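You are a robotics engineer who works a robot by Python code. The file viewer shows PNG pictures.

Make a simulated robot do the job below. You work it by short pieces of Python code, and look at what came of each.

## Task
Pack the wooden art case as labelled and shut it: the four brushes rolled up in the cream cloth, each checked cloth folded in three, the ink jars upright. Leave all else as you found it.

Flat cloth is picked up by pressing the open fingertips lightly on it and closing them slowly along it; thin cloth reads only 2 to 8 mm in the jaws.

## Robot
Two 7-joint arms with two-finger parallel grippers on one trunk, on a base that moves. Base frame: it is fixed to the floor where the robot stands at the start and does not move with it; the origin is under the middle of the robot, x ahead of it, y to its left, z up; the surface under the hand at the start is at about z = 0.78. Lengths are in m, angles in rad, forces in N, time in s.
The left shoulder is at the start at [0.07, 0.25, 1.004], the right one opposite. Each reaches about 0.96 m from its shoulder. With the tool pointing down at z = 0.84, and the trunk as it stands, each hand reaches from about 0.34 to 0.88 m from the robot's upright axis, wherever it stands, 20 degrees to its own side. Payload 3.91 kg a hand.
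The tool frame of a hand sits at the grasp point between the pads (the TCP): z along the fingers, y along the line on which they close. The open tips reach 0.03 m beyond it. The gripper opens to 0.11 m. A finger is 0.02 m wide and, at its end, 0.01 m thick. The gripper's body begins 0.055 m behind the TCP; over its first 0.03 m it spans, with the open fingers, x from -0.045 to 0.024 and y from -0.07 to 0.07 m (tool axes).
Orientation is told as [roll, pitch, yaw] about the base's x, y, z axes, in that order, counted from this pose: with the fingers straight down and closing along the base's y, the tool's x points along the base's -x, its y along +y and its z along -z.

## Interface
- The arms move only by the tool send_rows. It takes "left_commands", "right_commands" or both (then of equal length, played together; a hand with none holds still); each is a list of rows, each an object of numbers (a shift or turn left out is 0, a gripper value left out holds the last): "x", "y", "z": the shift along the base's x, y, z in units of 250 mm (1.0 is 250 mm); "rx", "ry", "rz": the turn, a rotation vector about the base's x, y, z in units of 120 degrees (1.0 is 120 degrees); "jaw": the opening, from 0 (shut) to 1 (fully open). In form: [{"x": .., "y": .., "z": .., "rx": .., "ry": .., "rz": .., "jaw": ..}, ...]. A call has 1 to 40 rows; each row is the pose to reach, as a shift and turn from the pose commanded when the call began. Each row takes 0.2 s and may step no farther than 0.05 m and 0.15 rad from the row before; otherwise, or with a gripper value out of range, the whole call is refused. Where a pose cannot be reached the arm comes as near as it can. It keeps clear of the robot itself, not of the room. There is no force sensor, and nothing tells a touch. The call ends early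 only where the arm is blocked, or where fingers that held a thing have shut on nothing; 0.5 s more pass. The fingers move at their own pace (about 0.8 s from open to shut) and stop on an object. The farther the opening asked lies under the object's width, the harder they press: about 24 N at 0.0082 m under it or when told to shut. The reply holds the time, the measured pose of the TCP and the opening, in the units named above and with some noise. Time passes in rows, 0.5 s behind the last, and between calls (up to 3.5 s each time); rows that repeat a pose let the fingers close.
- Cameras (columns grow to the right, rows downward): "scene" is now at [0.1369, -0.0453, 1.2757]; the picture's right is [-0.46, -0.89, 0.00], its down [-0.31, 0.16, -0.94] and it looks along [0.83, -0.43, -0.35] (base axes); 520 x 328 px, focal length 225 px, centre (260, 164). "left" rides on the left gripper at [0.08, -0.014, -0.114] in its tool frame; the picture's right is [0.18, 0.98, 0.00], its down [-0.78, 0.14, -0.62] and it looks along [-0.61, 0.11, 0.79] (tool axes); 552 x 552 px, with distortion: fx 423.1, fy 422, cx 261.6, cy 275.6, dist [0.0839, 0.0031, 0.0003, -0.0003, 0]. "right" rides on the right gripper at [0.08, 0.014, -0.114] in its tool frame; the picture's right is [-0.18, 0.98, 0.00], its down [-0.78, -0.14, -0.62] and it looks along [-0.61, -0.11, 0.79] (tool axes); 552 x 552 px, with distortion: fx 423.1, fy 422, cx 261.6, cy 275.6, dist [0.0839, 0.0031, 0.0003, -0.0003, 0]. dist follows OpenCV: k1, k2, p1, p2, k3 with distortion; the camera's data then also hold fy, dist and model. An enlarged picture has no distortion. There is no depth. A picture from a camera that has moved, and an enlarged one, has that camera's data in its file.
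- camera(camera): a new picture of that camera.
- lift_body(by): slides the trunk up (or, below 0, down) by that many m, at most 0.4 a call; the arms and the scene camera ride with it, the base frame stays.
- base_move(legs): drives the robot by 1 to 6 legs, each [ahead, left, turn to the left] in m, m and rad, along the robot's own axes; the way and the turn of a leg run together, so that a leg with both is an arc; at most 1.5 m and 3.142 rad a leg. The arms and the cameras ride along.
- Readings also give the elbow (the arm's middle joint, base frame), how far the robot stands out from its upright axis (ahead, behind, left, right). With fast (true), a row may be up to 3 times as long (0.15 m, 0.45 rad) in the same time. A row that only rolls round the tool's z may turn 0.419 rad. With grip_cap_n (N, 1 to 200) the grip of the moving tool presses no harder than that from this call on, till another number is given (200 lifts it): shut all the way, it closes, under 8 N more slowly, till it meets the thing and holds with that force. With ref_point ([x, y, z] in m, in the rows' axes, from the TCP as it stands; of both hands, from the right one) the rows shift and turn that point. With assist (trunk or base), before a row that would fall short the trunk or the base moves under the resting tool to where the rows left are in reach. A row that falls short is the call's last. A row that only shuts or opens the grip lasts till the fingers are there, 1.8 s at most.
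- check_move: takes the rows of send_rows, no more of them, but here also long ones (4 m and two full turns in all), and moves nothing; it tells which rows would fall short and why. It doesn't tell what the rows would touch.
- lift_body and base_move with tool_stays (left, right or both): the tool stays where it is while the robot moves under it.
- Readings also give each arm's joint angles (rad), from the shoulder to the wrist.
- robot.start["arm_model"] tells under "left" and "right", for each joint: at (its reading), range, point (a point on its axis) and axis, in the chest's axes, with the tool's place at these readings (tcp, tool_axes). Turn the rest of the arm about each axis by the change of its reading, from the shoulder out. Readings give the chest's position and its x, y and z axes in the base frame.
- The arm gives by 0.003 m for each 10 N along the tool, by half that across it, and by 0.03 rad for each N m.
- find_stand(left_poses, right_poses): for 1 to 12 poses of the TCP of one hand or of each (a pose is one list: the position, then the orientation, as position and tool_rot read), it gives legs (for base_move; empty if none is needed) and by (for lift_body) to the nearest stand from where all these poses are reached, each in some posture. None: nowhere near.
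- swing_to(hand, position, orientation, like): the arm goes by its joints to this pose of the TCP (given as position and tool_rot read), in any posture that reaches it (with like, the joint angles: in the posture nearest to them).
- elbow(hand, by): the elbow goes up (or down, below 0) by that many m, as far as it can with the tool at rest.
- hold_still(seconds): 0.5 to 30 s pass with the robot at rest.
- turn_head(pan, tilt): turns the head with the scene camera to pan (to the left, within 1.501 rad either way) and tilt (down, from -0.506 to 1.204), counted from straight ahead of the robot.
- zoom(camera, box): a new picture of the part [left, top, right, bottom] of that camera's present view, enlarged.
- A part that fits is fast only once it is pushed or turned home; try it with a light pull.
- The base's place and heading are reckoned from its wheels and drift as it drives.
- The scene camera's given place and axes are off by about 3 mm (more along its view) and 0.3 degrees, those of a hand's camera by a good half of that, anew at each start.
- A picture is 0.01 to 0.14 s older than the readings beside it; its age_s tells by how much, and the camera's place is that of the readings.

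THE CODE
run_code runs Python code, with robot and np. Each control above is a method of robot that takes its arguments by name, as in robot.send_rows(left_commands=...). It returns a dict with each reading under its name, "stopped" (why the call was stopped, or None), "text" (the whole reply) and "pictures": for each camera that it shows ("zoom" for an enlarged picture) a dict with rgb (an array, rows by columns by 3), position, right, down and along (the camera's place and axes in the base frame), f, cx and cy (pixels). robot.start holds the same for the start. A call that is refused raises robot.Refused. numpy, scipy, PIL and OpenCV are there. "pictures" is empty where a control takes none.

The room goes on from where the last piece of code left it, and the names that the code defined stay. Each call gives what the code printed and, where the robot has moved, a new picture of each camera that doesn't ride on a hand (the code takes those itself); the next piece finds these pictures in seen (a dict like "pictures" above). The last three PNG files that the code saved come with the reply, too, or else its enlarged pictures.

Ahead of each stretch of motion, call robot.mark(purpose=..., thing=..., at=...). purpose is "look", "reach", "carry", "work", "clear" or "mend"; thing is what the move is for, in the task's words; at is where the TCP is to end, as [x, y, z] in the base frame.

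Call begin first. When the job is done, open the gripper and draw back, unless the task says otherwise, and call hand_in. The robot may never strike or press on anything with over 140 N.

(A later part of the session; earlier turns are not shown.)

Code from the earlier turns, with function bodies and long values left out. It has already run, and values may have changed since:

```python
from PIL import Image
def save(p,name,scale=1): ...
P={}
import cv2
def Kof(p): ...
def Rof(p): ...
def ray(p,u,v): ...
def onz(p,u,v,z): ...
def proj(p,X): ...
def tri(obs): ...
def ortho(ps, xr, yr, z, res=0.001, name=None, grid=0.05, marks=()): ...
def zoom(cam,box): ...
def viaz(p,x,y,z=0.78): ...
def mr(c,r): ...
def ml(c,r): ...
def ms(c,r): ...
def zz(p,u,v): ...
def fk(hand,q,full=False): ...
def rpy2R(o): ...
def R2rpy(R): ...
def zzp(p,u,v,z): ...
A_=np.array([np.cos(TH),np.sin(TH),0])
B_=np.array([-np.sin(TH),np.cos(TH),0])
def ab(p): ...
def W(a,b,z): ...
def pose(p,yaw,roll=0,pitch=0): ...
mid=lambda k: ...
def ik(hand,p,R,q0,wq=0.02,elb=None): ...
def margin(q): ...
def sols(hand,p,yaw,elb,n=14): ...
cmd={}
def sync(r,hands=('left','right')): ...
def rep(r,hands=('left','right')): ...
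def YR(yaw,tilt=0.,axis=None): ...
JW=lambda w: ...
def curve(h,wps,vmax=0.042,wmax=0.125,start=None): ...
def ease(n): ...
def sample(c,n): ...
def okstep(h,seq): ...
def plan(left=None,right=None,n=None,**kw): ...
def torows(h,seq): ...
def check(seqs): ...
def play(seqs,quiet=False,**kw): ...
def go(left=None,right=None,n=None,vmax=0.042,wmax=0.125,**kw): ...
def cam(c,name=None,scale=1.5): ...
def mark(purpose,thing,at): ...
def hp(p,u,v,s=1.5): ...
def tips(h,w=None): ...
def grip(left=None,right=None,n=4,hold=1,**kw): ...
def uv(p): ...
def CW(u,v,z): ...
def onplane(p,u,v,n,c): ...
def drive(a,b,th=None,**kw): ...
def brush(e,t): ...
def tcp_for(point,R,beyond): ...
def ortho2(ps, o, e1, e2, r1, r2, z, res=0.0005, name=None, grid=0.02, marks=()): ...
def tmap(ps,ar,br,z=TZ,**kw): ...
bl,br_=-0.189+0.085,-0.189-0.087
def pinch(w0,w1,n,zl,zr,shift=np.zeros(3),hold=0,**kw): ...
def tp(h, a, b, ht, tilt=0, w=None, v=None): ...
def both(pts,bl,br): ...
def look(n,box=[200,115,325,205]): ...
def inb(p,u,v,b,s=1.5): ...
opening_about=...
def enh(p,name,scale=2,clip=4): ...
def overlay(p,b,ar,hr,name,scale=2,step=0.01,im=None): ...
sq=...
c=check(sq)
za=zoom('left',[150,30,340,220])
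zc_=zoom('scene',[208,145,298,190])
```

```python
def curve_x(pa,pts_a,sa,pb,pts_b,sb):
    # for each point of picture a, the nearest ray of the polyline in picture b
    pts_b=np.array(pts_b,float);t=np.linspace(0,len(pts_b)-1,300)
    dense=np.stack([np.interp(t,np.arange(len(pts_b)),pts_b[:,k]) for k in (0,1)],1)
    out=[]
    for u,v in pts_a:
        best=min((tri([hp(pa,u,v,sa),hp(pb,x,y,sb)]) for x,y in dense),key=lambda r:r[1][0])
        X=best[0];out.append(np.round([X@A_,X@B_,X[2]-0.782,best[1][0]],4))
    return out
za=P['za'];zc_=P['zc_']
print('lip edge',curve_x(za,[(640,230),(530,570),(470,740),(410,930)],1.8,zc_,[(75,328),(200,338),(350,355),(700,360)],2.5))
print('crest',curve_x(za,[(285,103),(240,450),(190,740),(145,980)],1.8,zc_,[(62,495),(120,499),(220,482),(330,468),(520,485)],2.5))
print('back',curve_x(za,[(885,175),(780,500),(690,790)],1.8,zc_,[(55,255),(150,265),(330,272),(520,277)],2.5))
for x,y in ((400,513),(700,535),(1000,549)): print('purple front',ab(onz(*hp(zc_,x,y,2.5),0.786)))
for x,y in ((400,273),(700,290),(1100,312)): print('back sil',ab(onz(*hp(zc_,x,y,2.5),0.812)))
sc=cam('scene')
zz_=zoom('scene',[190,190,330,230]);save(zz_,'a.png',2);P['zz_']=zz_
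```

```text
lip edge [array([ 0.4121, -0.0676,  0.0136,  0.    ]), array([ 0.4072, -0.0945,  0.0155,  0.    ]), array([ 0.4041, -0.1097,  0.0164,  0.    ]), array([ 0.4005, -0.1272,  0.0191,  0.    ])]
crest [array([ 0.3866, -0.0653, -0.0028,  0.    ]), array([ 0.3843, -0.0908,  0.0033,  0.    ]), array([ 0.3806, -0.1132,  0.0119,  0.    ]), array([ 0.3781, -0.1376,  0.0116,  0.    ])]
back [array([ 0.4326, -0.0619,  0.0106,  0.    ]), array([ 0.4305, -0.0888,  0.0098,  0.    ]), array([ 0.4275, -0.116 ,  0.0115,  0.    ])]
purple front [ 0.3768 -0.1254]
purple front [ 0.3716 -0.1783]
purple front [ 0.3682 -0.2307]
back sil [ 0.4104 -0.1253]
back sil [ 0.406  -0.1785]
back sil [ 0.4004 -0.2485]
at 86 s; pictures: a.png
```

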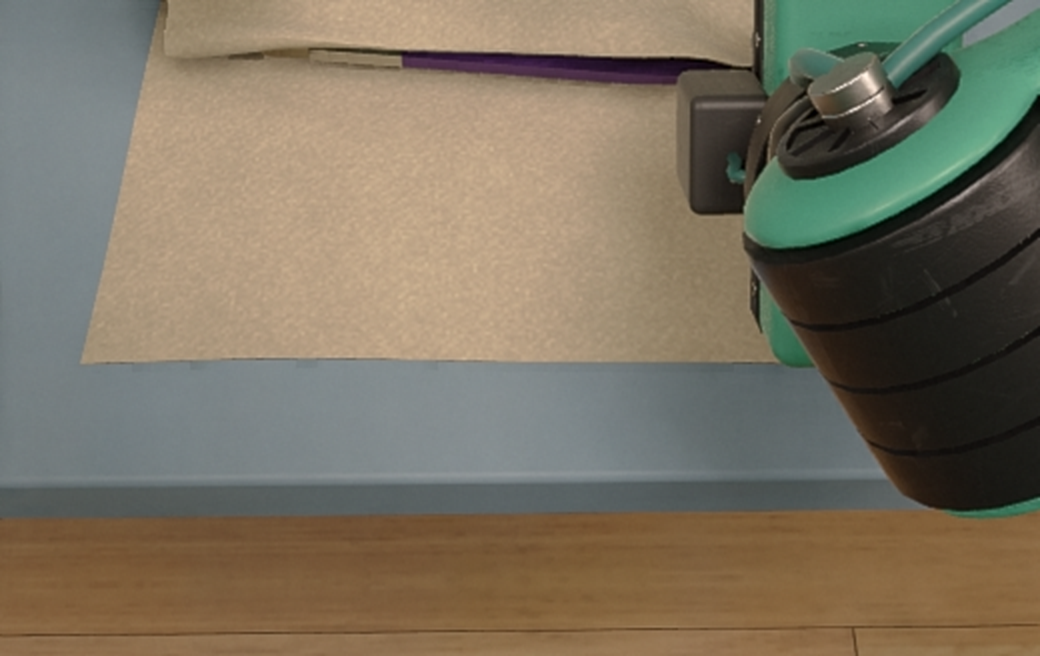

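```python
bs=-0.13;wv=0.04
def rake(h,b,pts,w=0.04): return [tp(h,a-w/2,b,ht,0,w,v) for a,ht,v in pts]
mark('work','cream cloth, inner edge stroked flat',tp('left',0.33,bs,0.005)[0])
sq=plan(left=rake('left',bs,[(0.399,0.045,0.012),(0.398,0.028,0.006)]));c=check(sq)
if 'every row' in c['text']:
    play(sq);look(27,[210,135,315,200])
```

```text
7 rows: every row is in reach
left [ 0.3931 -0.0698  0.8377] ab [ 0.3771 -0.1311] err [-0.7 -1.2  0.4] rot [  0.1   0.1 -81. ] open 0.0412 q [ 1.78  0.48 -1.74  1.97  1.7  -1.43 -0.1 ] el [0.2759, 0.2789, 1.078]
t 88.0 base [-0.0814, -0.198, 0.149] chest [-0.078, -0.1992, 1.0067]
at 88 s; pictures: scene, l27.png, r27.png, z27.png
```

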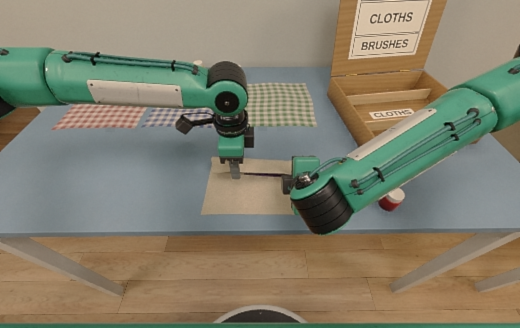

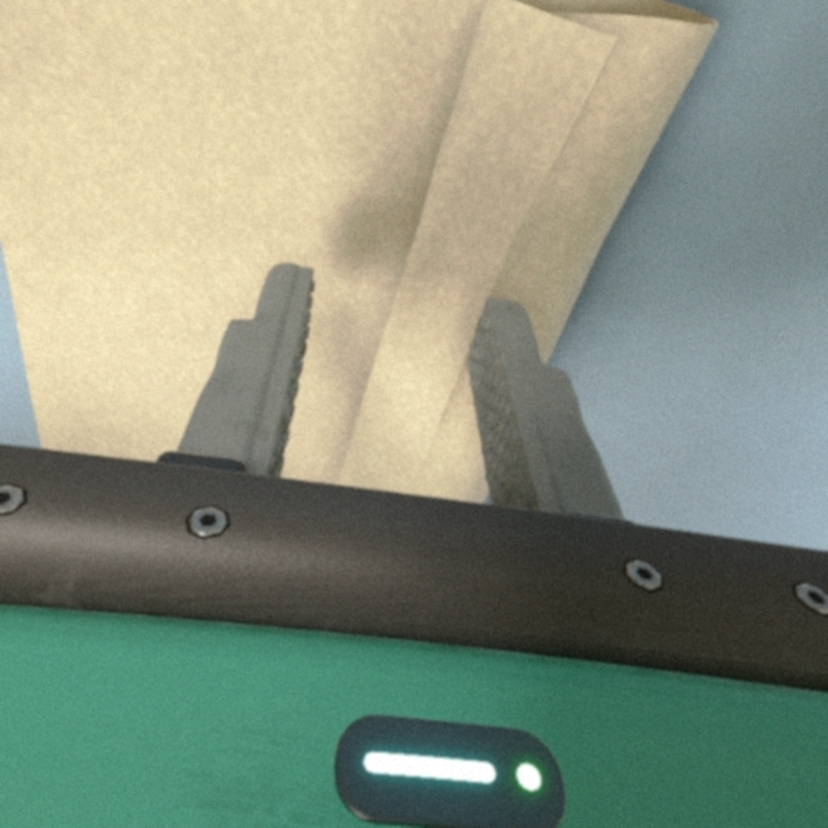

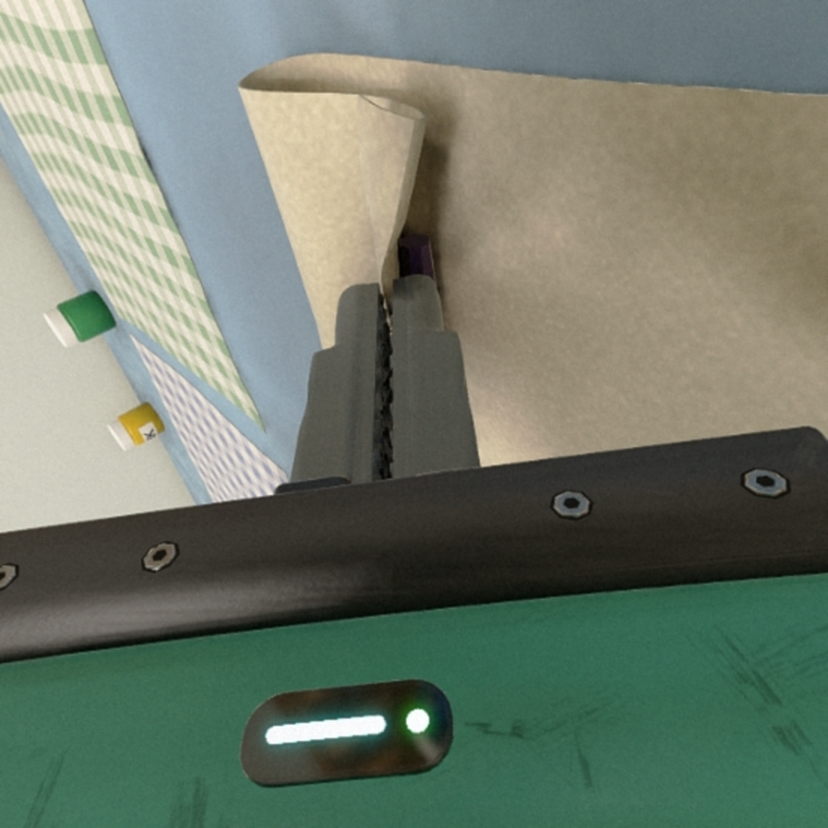

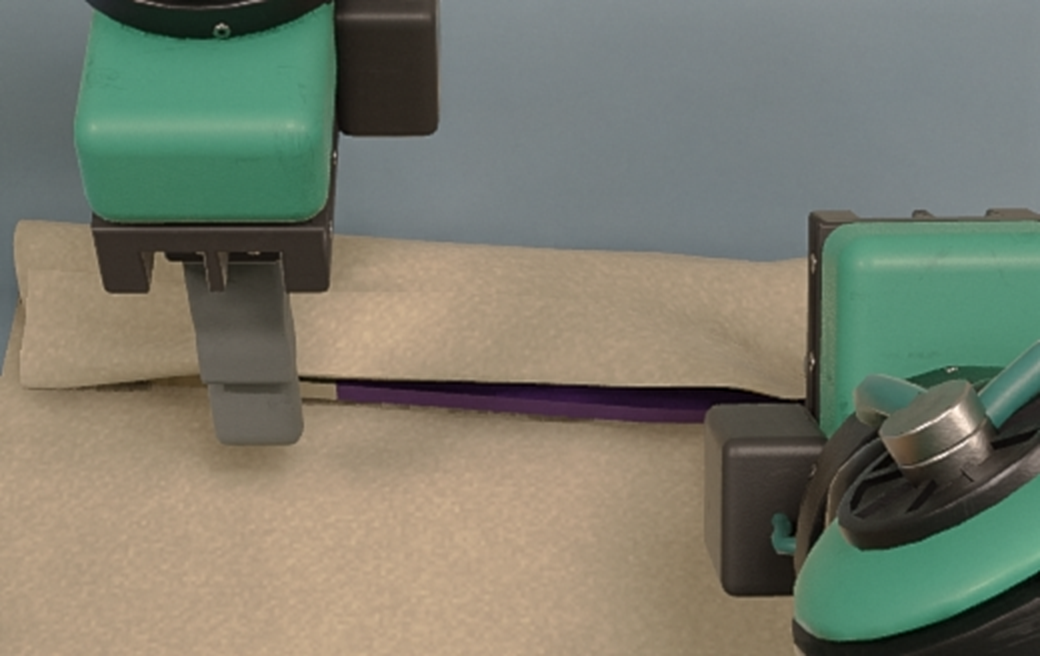

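```python
l27=P['l27']
print('lip edge vs scene',curve_x(l27,[(615,38),(545,180),(495,280),(440,430)],1.5,zc_,[(75,328),(200,338),(350,355),(700,360)],2.5))
print('crest vs scene',curve_x(l27,[(440,150),(400,290),(350,460)],1.5,zc_,[(62,495),(120,499),(220,482),(330,468),(520,485),(800,491)],2.5))
print('corner two left views',[np.round(x,4) for x in (lambda X:(ab(X[0]),X[0][2]-0.782,X[1]))(tri([hp(l27,615,38),hp(za,640,230,1.8)]))])
print('finger tips',[ (ab(t),round(t[2]-0.782,4)) for t in tips('left')])
```

```text
lip edge vs scene [array([ 0.4118, -0.0656,  0.0141,  0.    ]), array([ 0.4065, -0.0944,  0.0162,  0.    ]), array([ 0.4017, -0.1201,  0.0178,  0.    ]), array([ 3.980e-01, -1.691e-01,  2.080e-02,  1.000e-04])]
crest vs scene [array([ 3.819e-01, -9.440e-02,  6.900e-03,  1.000e-04]), array([ 3.785e-01, -1.297e-01,  1.240e-02,  1.000e-04]), array([ 3.733e-01, -1.917e-01,  1.430e-02,  1.000e-04])]
corner two left views [array([ 0.4078, -0.0646]), np.float64(0.0266), array([0.0001, 0.0001])]
finger tips [(array([ 0.3566, -0.141 ]), np.float64(0.0256)), (array([ 0.3566, -0.121 ]), np.float64(0.0257)), (array([ 0.3978, -0.1411]), np.float64(0.0257)), (array([ 0.3978, -0.1211]), np.float64(0.0258))]
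at 88 s; pictures: none, as the robot has not moved
```

```python
go(left=rake('left',bs,[(0.400,0.0205,0.004),(0.390,0.020,0.005),(0.380,0.0185,0.005)]))
look(28,[210,135,315,200])
```

```text
left [ 0.3755 -0.0724  0.8287] ab [ 0.3593 -0.1309] err [-0.5 -1.   0.9] rot [  0.1   0.1 -81. ] open 0.0412 q [ 1.76  0.49 -1.75  2.03  1.68 -1.42 -0.05] el [0.2759, 0.2799, 1.0731]
t 89.8 base [-0.0814, -0.198, 0.149] chest [-0.0781, -0.1992, 1.0067]
at 90 s; pictures: scene, l28.png, r28.png, z28.png
```

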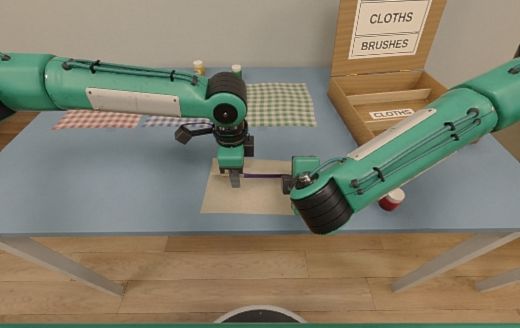

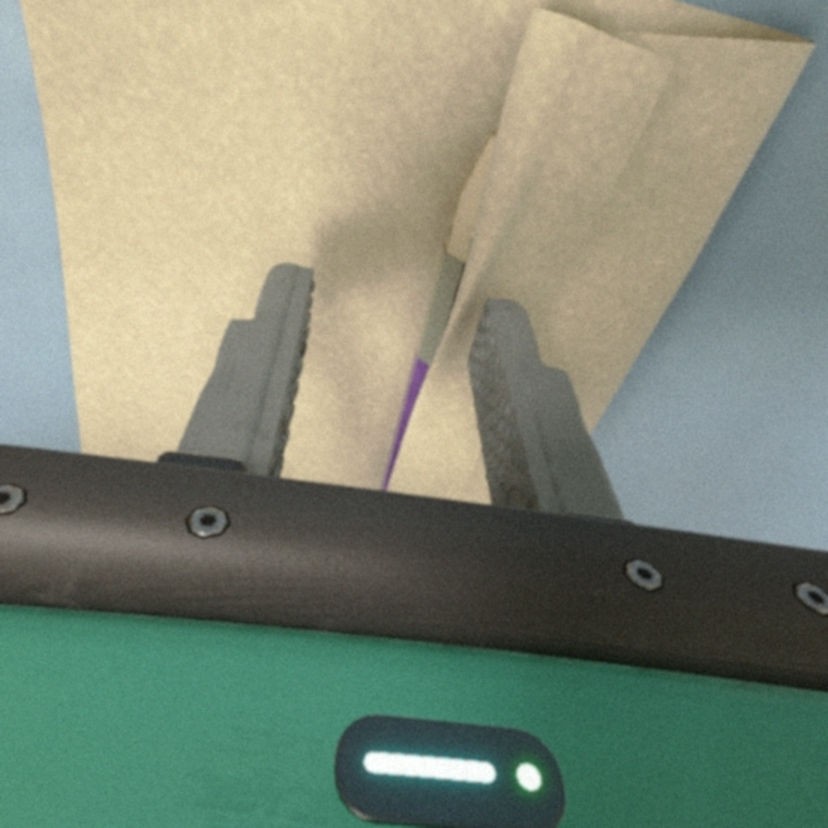

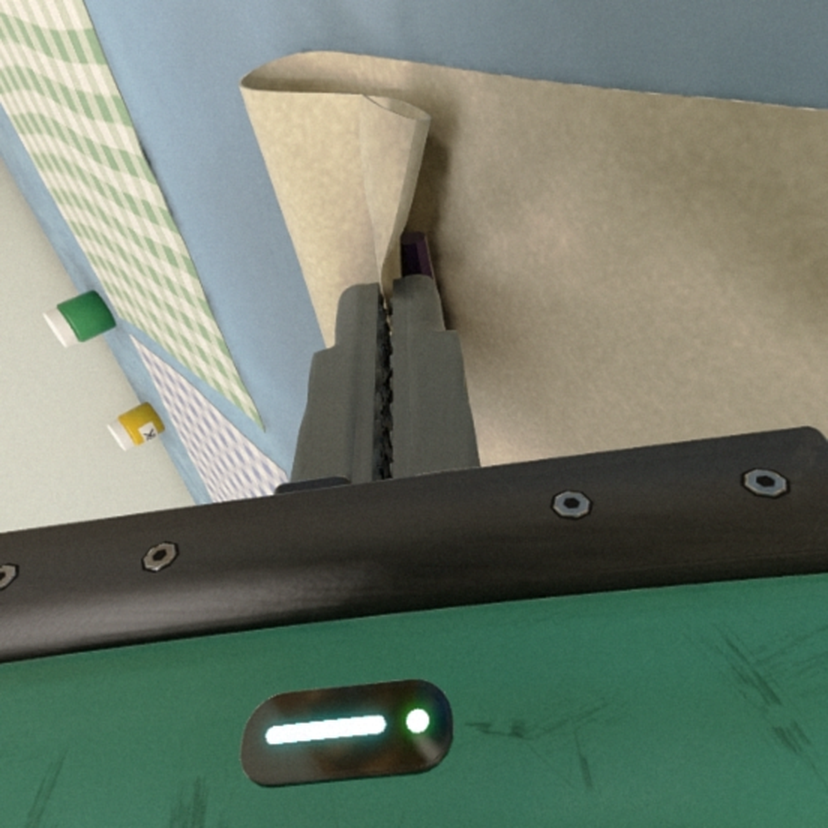

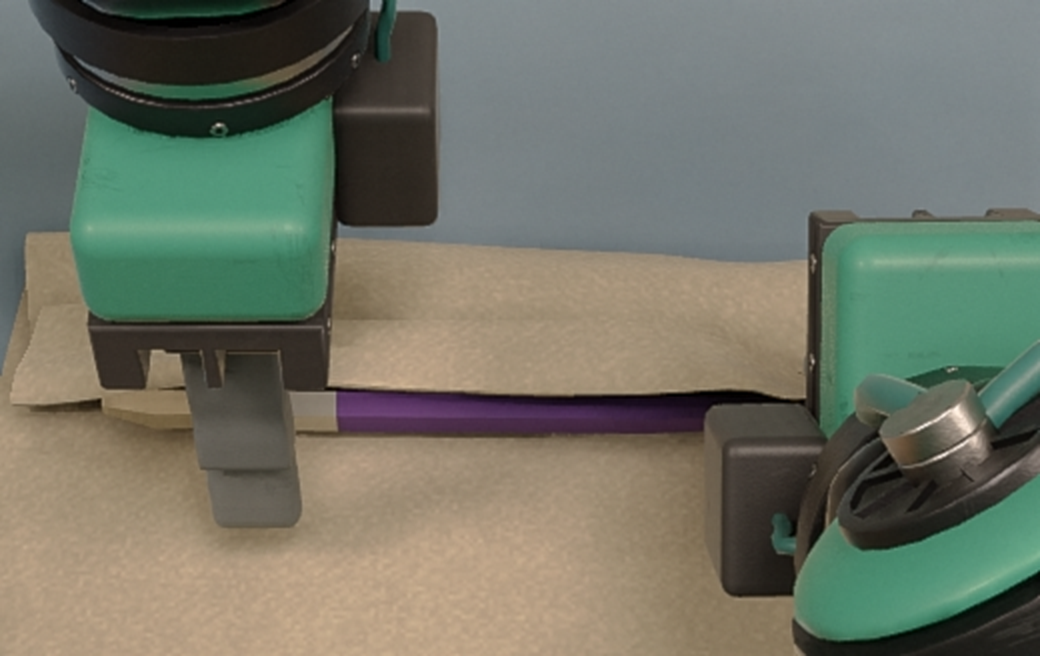

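```python
go(left=rake('left',bs,[(0.368,0.0195,0.005),(0.359,0.016,0.005),(0.353,0.008,0.005),(0.347,0.004,0.005)]))
look(29,[210,135,315,200])
```

```text
left [ 0.3428 -0.0782  0.8138] ab [ 0.3261 -0.1314] err [-0.6 -1.6  0.5] rot [  0.1   0.1 -81. ] open 0.0412 q [ 1.76  0.49 -1.77  2.12  1.65 -1.4   0.04] el [0.2761, 0.2802, 1.07]
t 92.0 base [-0.0814, -0.198, 0.149] chest [-0.0781, -0.1994, 1.006]
at 92 s; pictures: scene, l29.png, r29.png, z29.png
```

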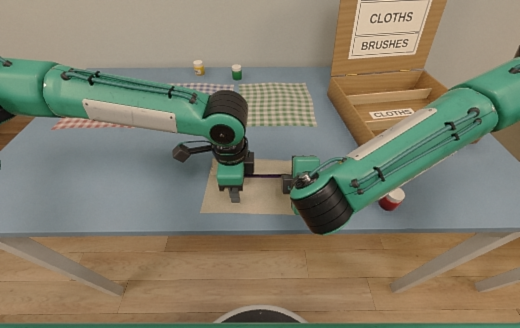

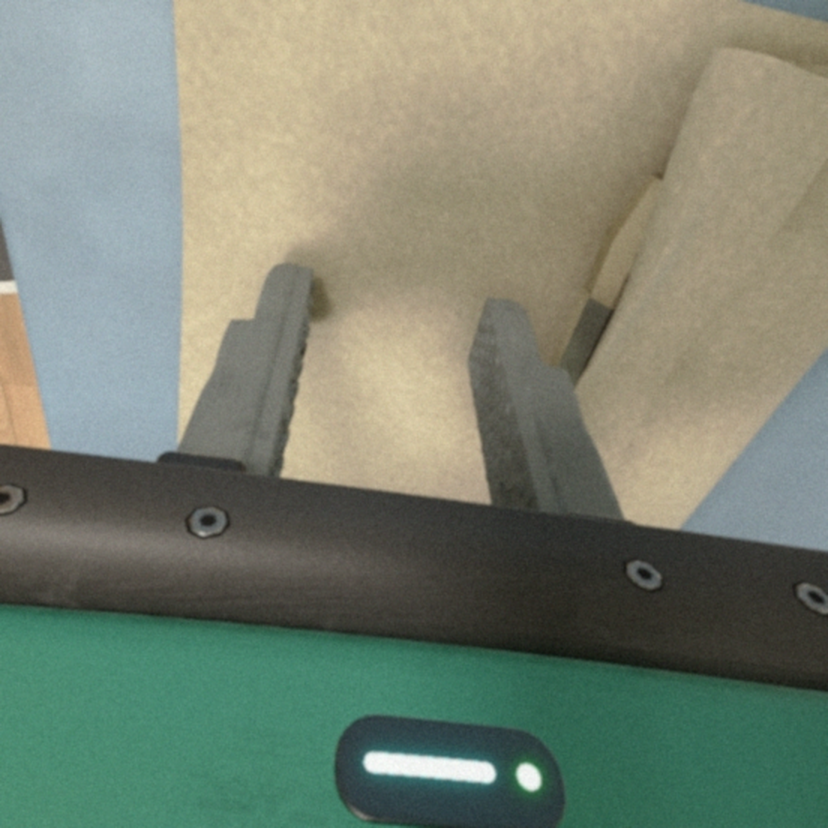

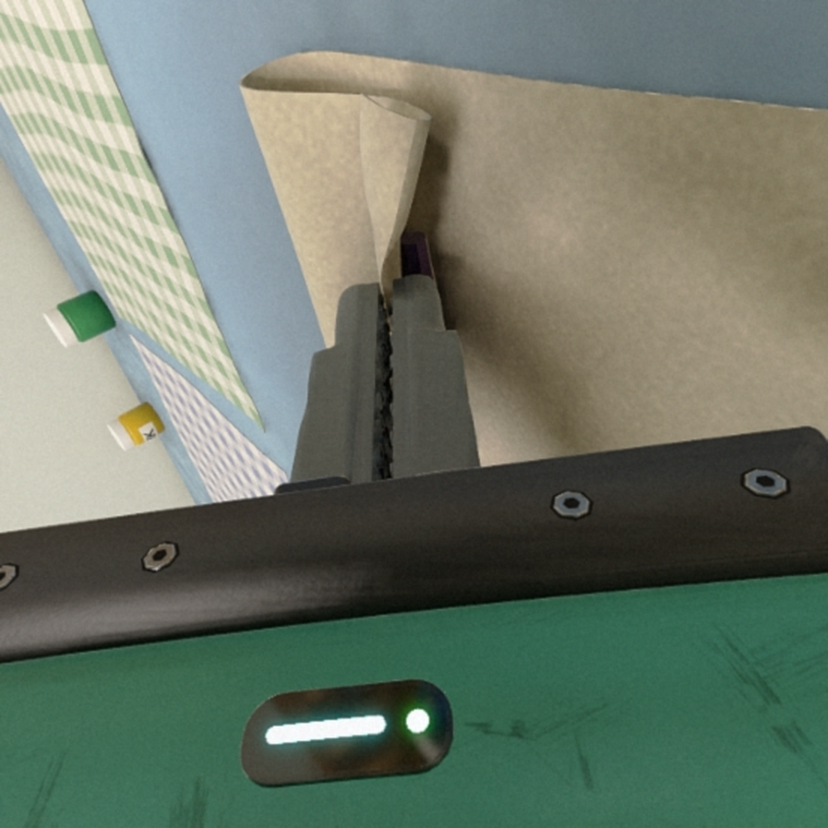

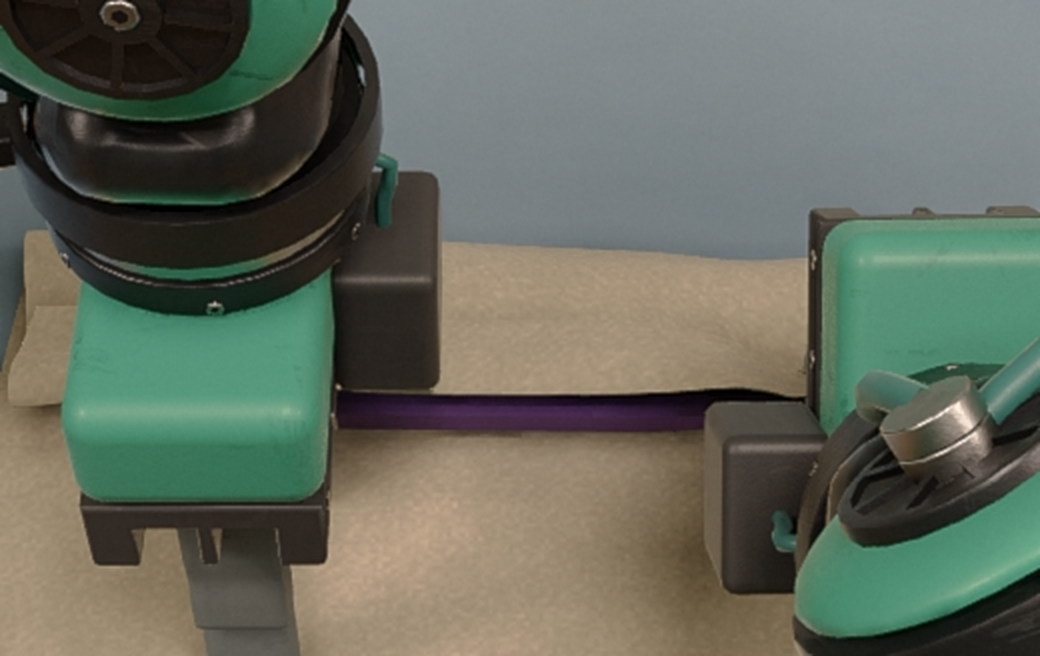

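```python
bs=-0.122
mark('mend','cream cloth, doubled inner edge',tp('left',0.397,bs,0.017)[0])
go(left=[tp('left',0.335,-0.128,0.024,0,0.038,0.012),tp('left',0.372,bs,0.034,0,0.038,0.015),tp('left',0.381,bs,0.0168,0,0.038,0.006)])
look(30,[210,135,315,200])
```

```text
left [ 0.395  -0.0615  0.827 ] ab [ 0.3803 -0.1232] err [-0.5 -1.3  0.9] rot [  0.1   0.1 -81. ] open 0.0382 q [ 1.76  0.5  -1.76  1.98  1.68 -1.42 -0.12] el [0.2729, 0.2852, 1.0719]
t 94.2 base [-0.0814, -0.198, 0.149] chest [-0.0781, -0.1995, 1.0067]
at 94 s; pictures: scene, l30.png, r30.png, z30.png
```

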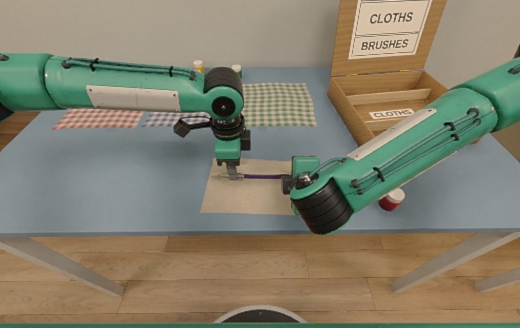

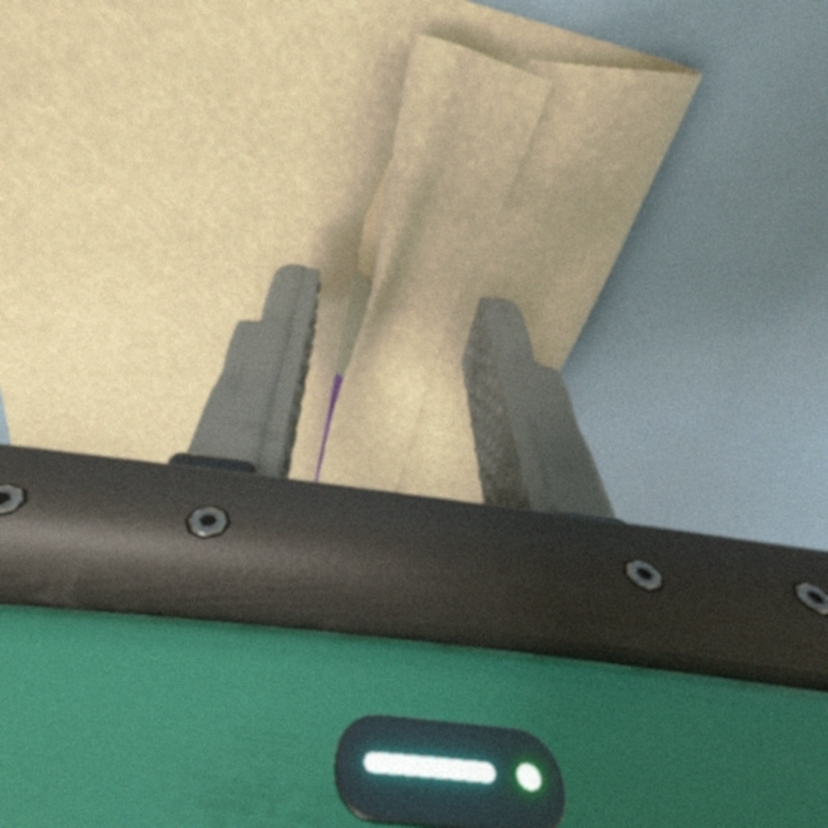

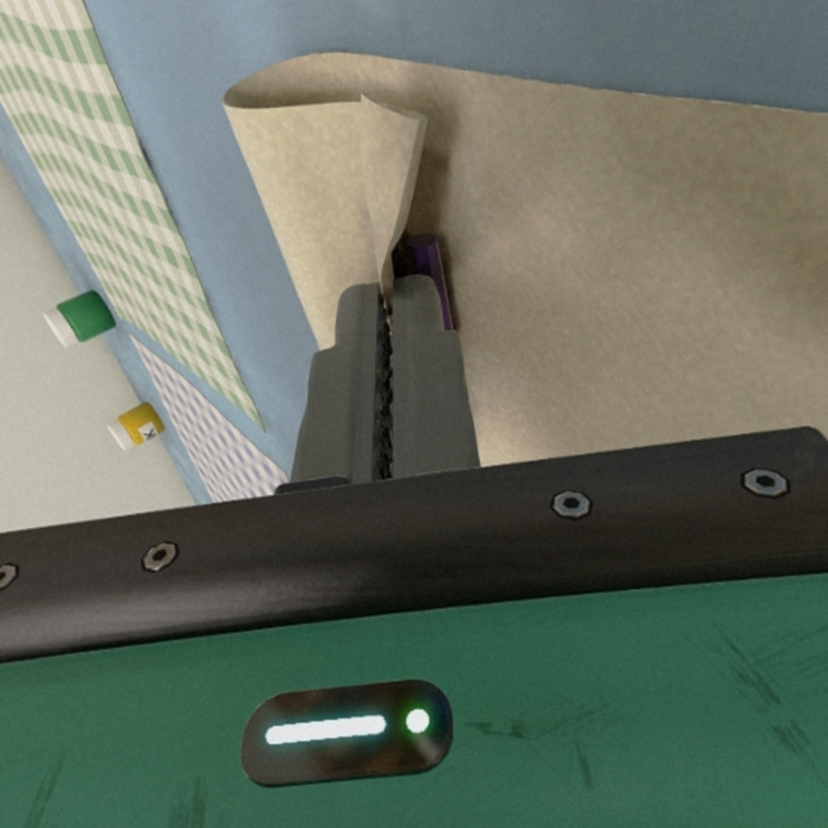

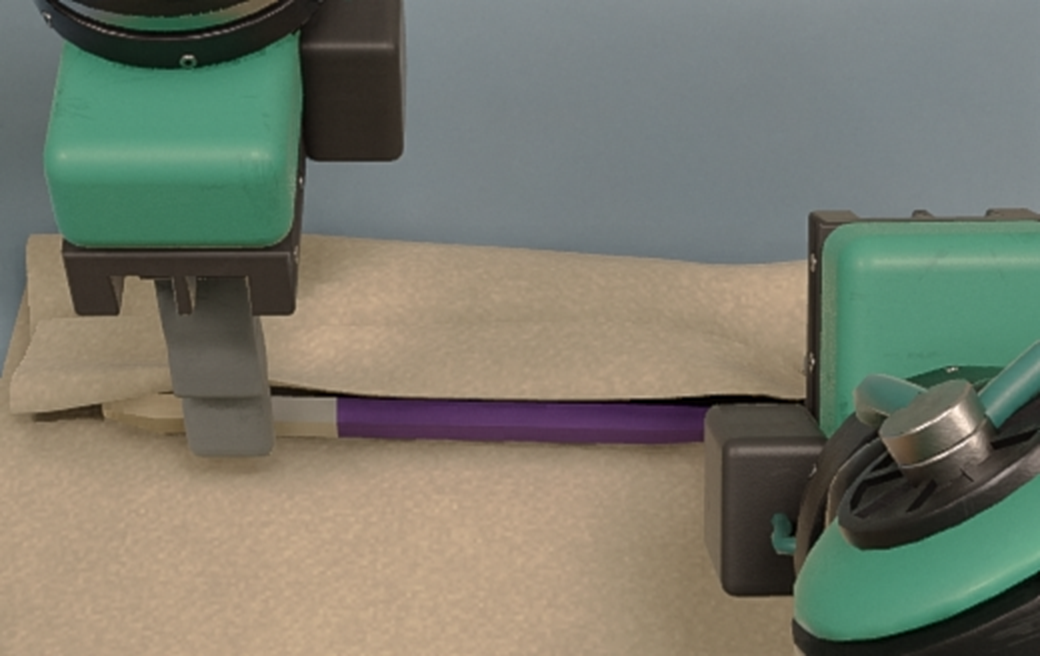

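```python
r=pinch(0.038,0.0,7,cmd['left'][0][2],None,0.014*A_,hold=1)
look(31,[210,135,315,200])
```

```text
left [ 0.4091 -0.0593  0.8271] ab [ 0.3946 -0.1233] err [-0.2 -1.3  1. ] rot [ -0.3   0.1 -81.1] open 0.0016 q [ 1.75  0.5  -1.75  1.93  1.69 -1.43 -0.16] el [0.275, 0.2829, 1.069]
t 96.3 base [-0.0814, -0.198, 0.149] chest [-0.078, -0.1995, 1.0067]
at 96 s; pictures: scene, l31.png, r31.png, z31.png
```

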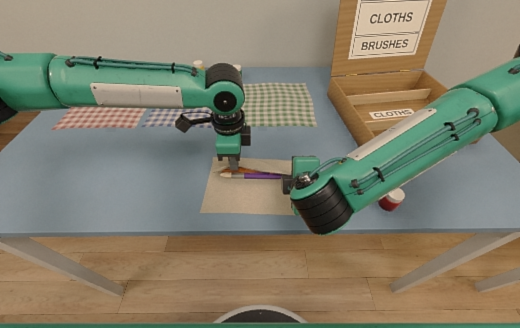

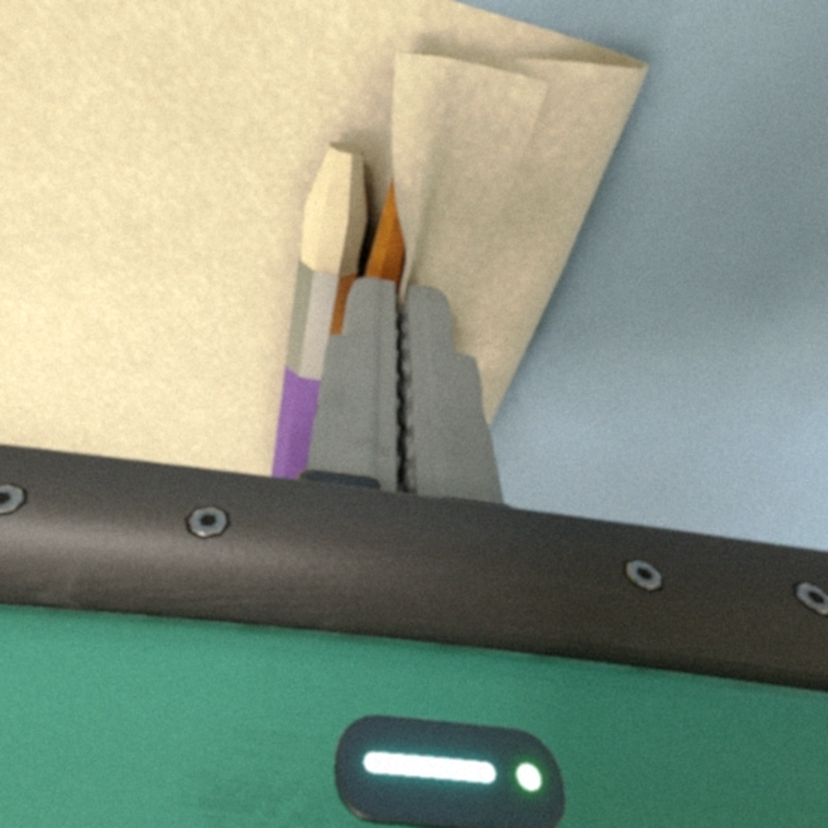

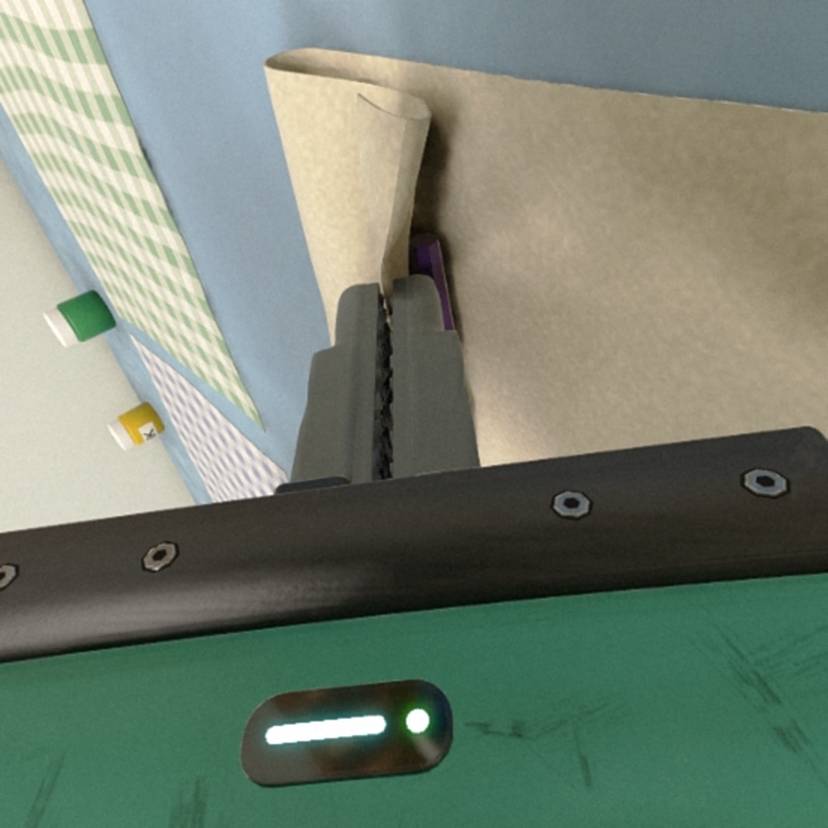

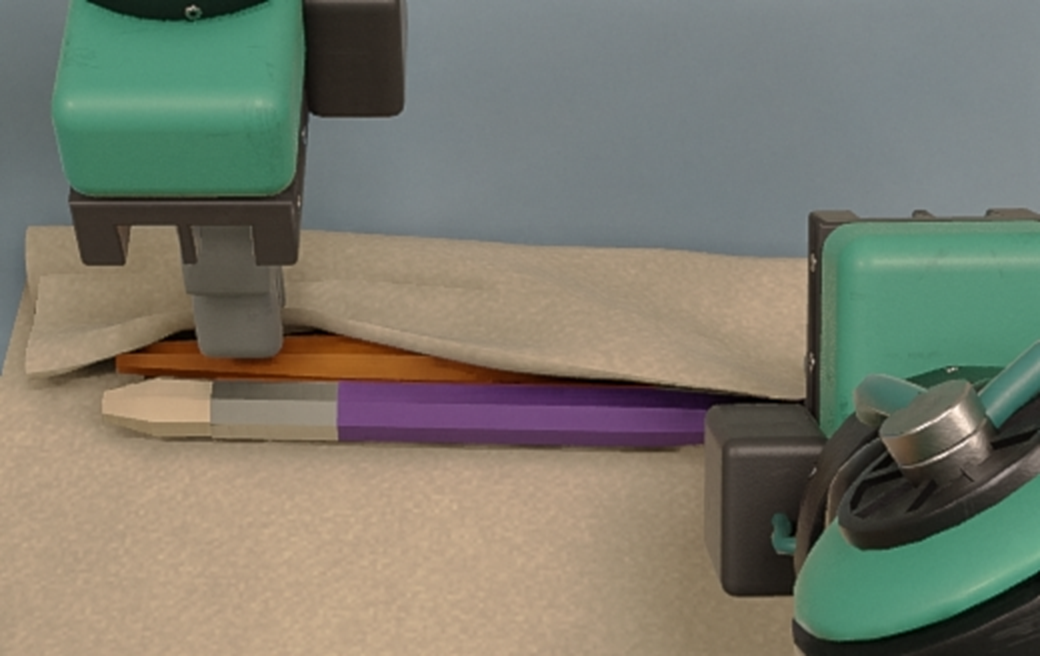

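```python
mark('mend','cream cloth, opened again',tp('left',0.494,bs,0.012,35)[0])
L=[tp('left',0.400,bs,0.040,15,None,0.008),tp('left',0.430,bs,0.060,30,None,0.012),tp('left',0.470,bs,0.052,35,None,0.012),tp('left',0.498,bs,0.034,35,None,0.012)]
Rr=[tp('right',0.385,br_,0.044,45,None,0.010),tp('right',0.427,br_,0.060,38,None,0.014),tp('right',0.468,br_,0.052,35,None,0.012),tp('right',0.497,br_,0.034,35,None,0.012)]
sq=plan(left=L,right=Rr);c=check(sq)
if 'every row' in c['text']:
    play(sq);look(32,[200,115,325,205])
```

```text
15 rows: every row is in reach
left [ 0.494  -0.046   0.8381] ab [ 0.4805 -0.1236] err [-0.  -1.6  0.2] rot [ 34.9   0.  -81. ] open 0.0016 q [ 1.81  0.48 -1.87  2.    1.05 -1.31  0.07] el [0.274, 0.2789, 1.0869]
right [ 0.5173 -0.1984  0.8415] ab [ 0.4794 -0.2777] err [-0.1 -1.8 -1.1] rot [-35.2   0.   99.1] open 0.0021 q [ 1.88  0.53 -1.94  2.04  1.07 -1.24  0.06] el [0.3891, -0.5702, 1.107]
t 99.7 base [-0.0814, -0.198, 0.149] chest [-0.0778, -0.1995, 1.0071]
at 100 s; pictures: scene, l32.png, r32.png, z32.png
```

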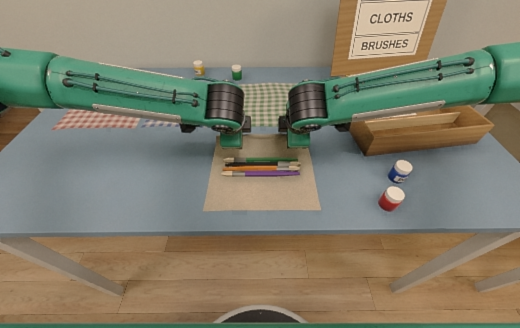

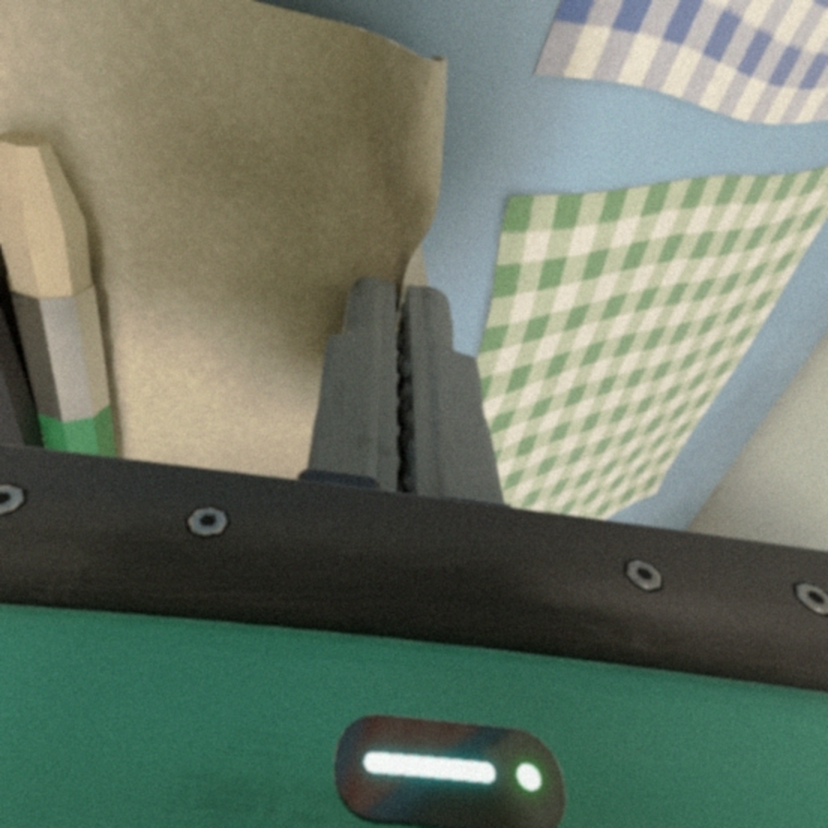

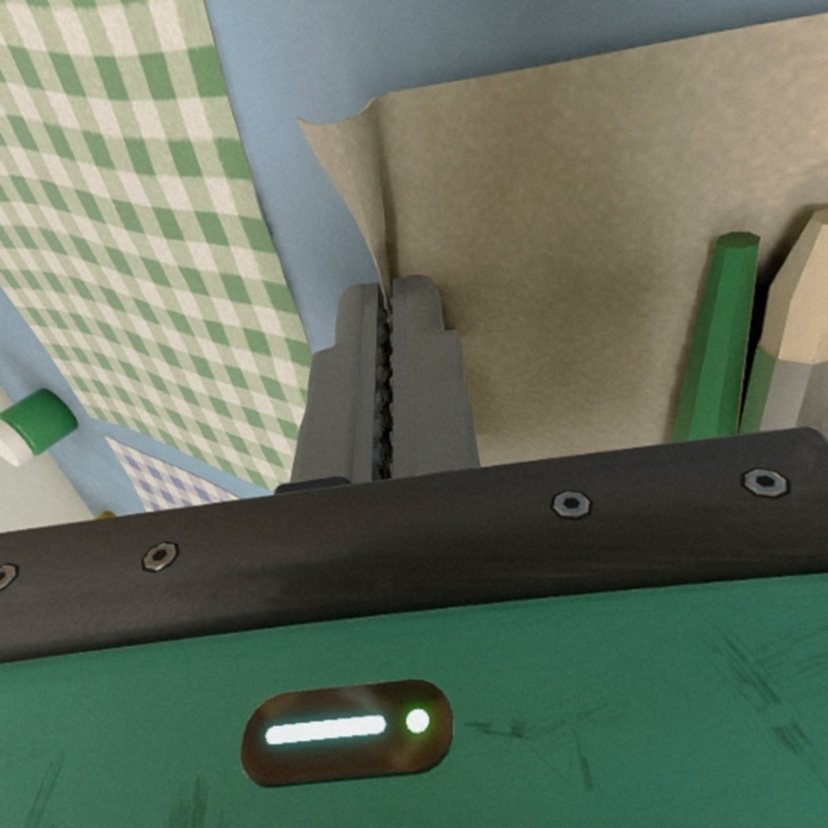

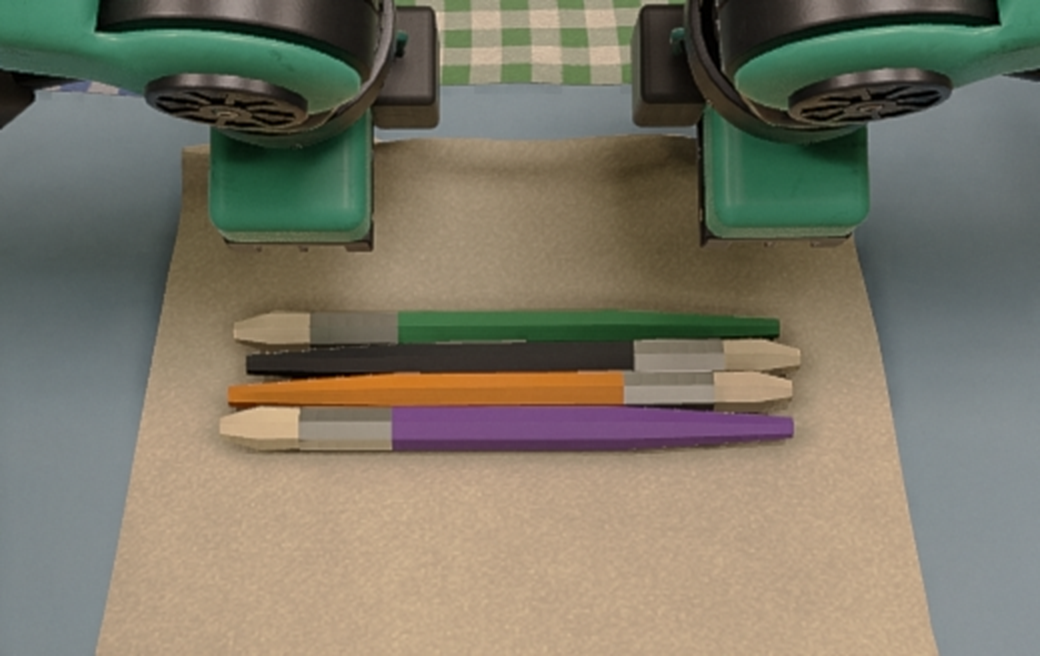

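```python
L=[tp('left',0.501,bs,0.024,33,None,0.006),tp('left',0.489,bs,0.010,28,None,0.006)]
Rr=[tp('right',0.501,br_,0.024,33,None,0.006),tp('right',0.491,br_,0.010,28,None,0.006)]
go(left=L,right=Rr,quiet=True)
play({h:opening_about(h,0.002,0.026,3,-A_) for h in ('left','right')},quiet=True)
cam('left','l33');cam('right','r33')
mark('clear','cream cloth',tp('left',0.47,-0.08,0.07,0)[0])
go(left=[tp('left',0.485,bs,0.035,22,None,0.012),tp('left',0.47,-0.07,0.075,0,0.03,0.025)],right=[tp('right',0.487,br_,0.035,22,None,0.012),tp('right',0.44,-0.29,0.075,0,0.03,0.025)])
look(34,[190,115,335,225])
```

```text
left [0.4752 0.0037 0.8844] ab [ 0.4698 -0.0715] err [ 0.  -1.5  0.1] rot [  0.2  -0.1 -81.1] open 0.0285 q [ 1.84  0.56 -1.74  1.74  1.78 -1.5  -0.42] el [0.2531, 0.3031, 1.096]
right [ 0.4798 -0.2181  0.8885] ab [ 0.4393 -0.2912] err [-0.5 -1.3 -0.5] rot [ 0.1 -0.2 99.2] open 0.0294 q [ 1.92  0.55 -1.81  1.82  1.84 -1.44 -0.36] el [0.3831, -0.5761, 1.1211]
t 104.2 base [-0.0814, -0.198, 0.149] chest [-0.0776, -0.1994, 1.0064]
at 104 s; pictures: scene, l34.png, r34.png, z34.png
```

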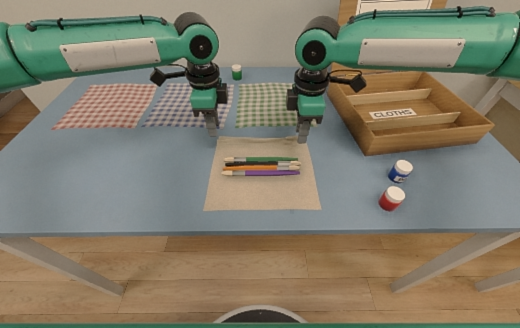

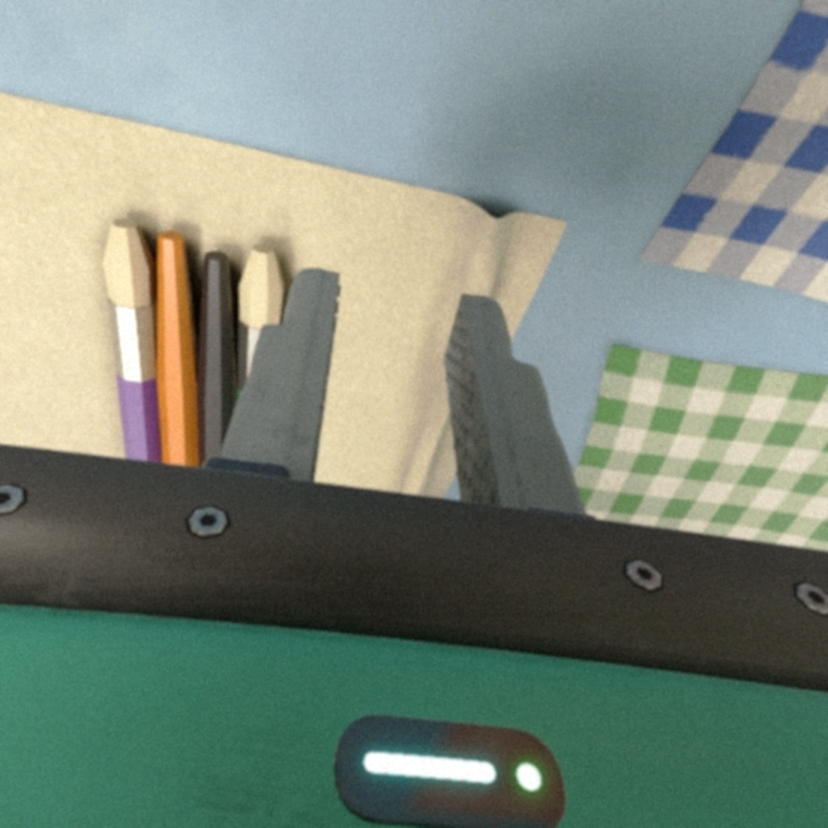

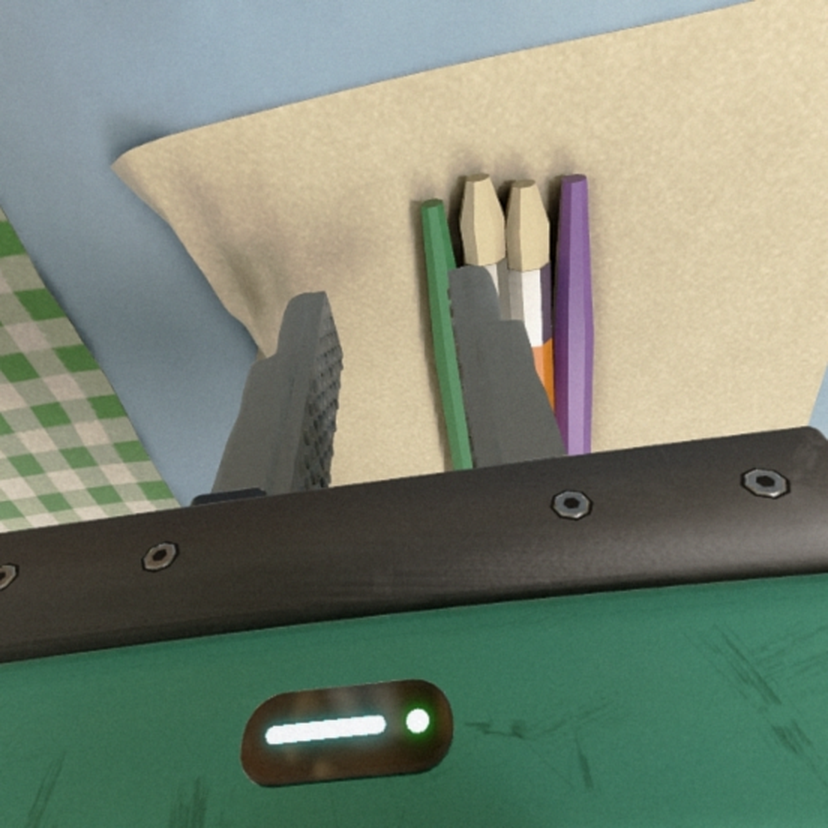

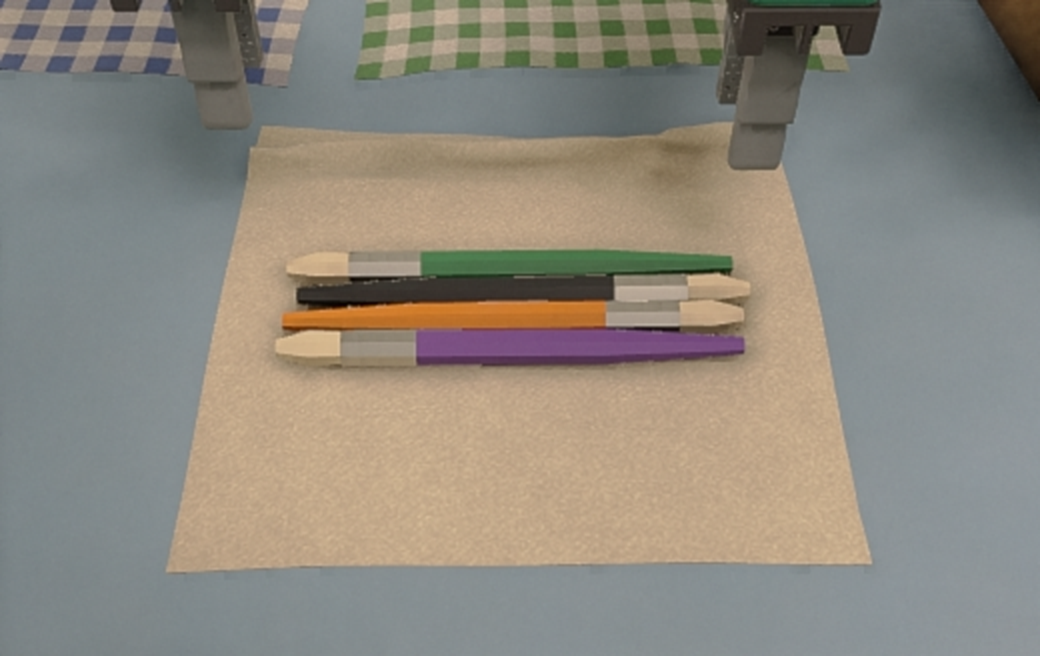

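```python
z34=P['z34']
tmap([z34],(0.24,0.58),(-0.37,-0.01),0.782,res=0.0004,name='a.png')
for nm,u,v in (('green',520,262),('black',520,289),('orange',520,316),('purple',520,346)): print(nm,ab(zzp(z34,u,v,0.792)))
b=zoom('right',[50,60,250,260]);save(b,'b.png',1.6)
c=zoom('scene',[270,125,320,155]);save(c,'c.png',2)
```

```text
green [ 0.4244 -0.1942]
black [ 0.4084 -0.194 ]
orange [ 0.3929 -0.1938]
purple [ 0.3764 -0.1936]
at 104 s; pictures: a.png, b.png, c.png
```

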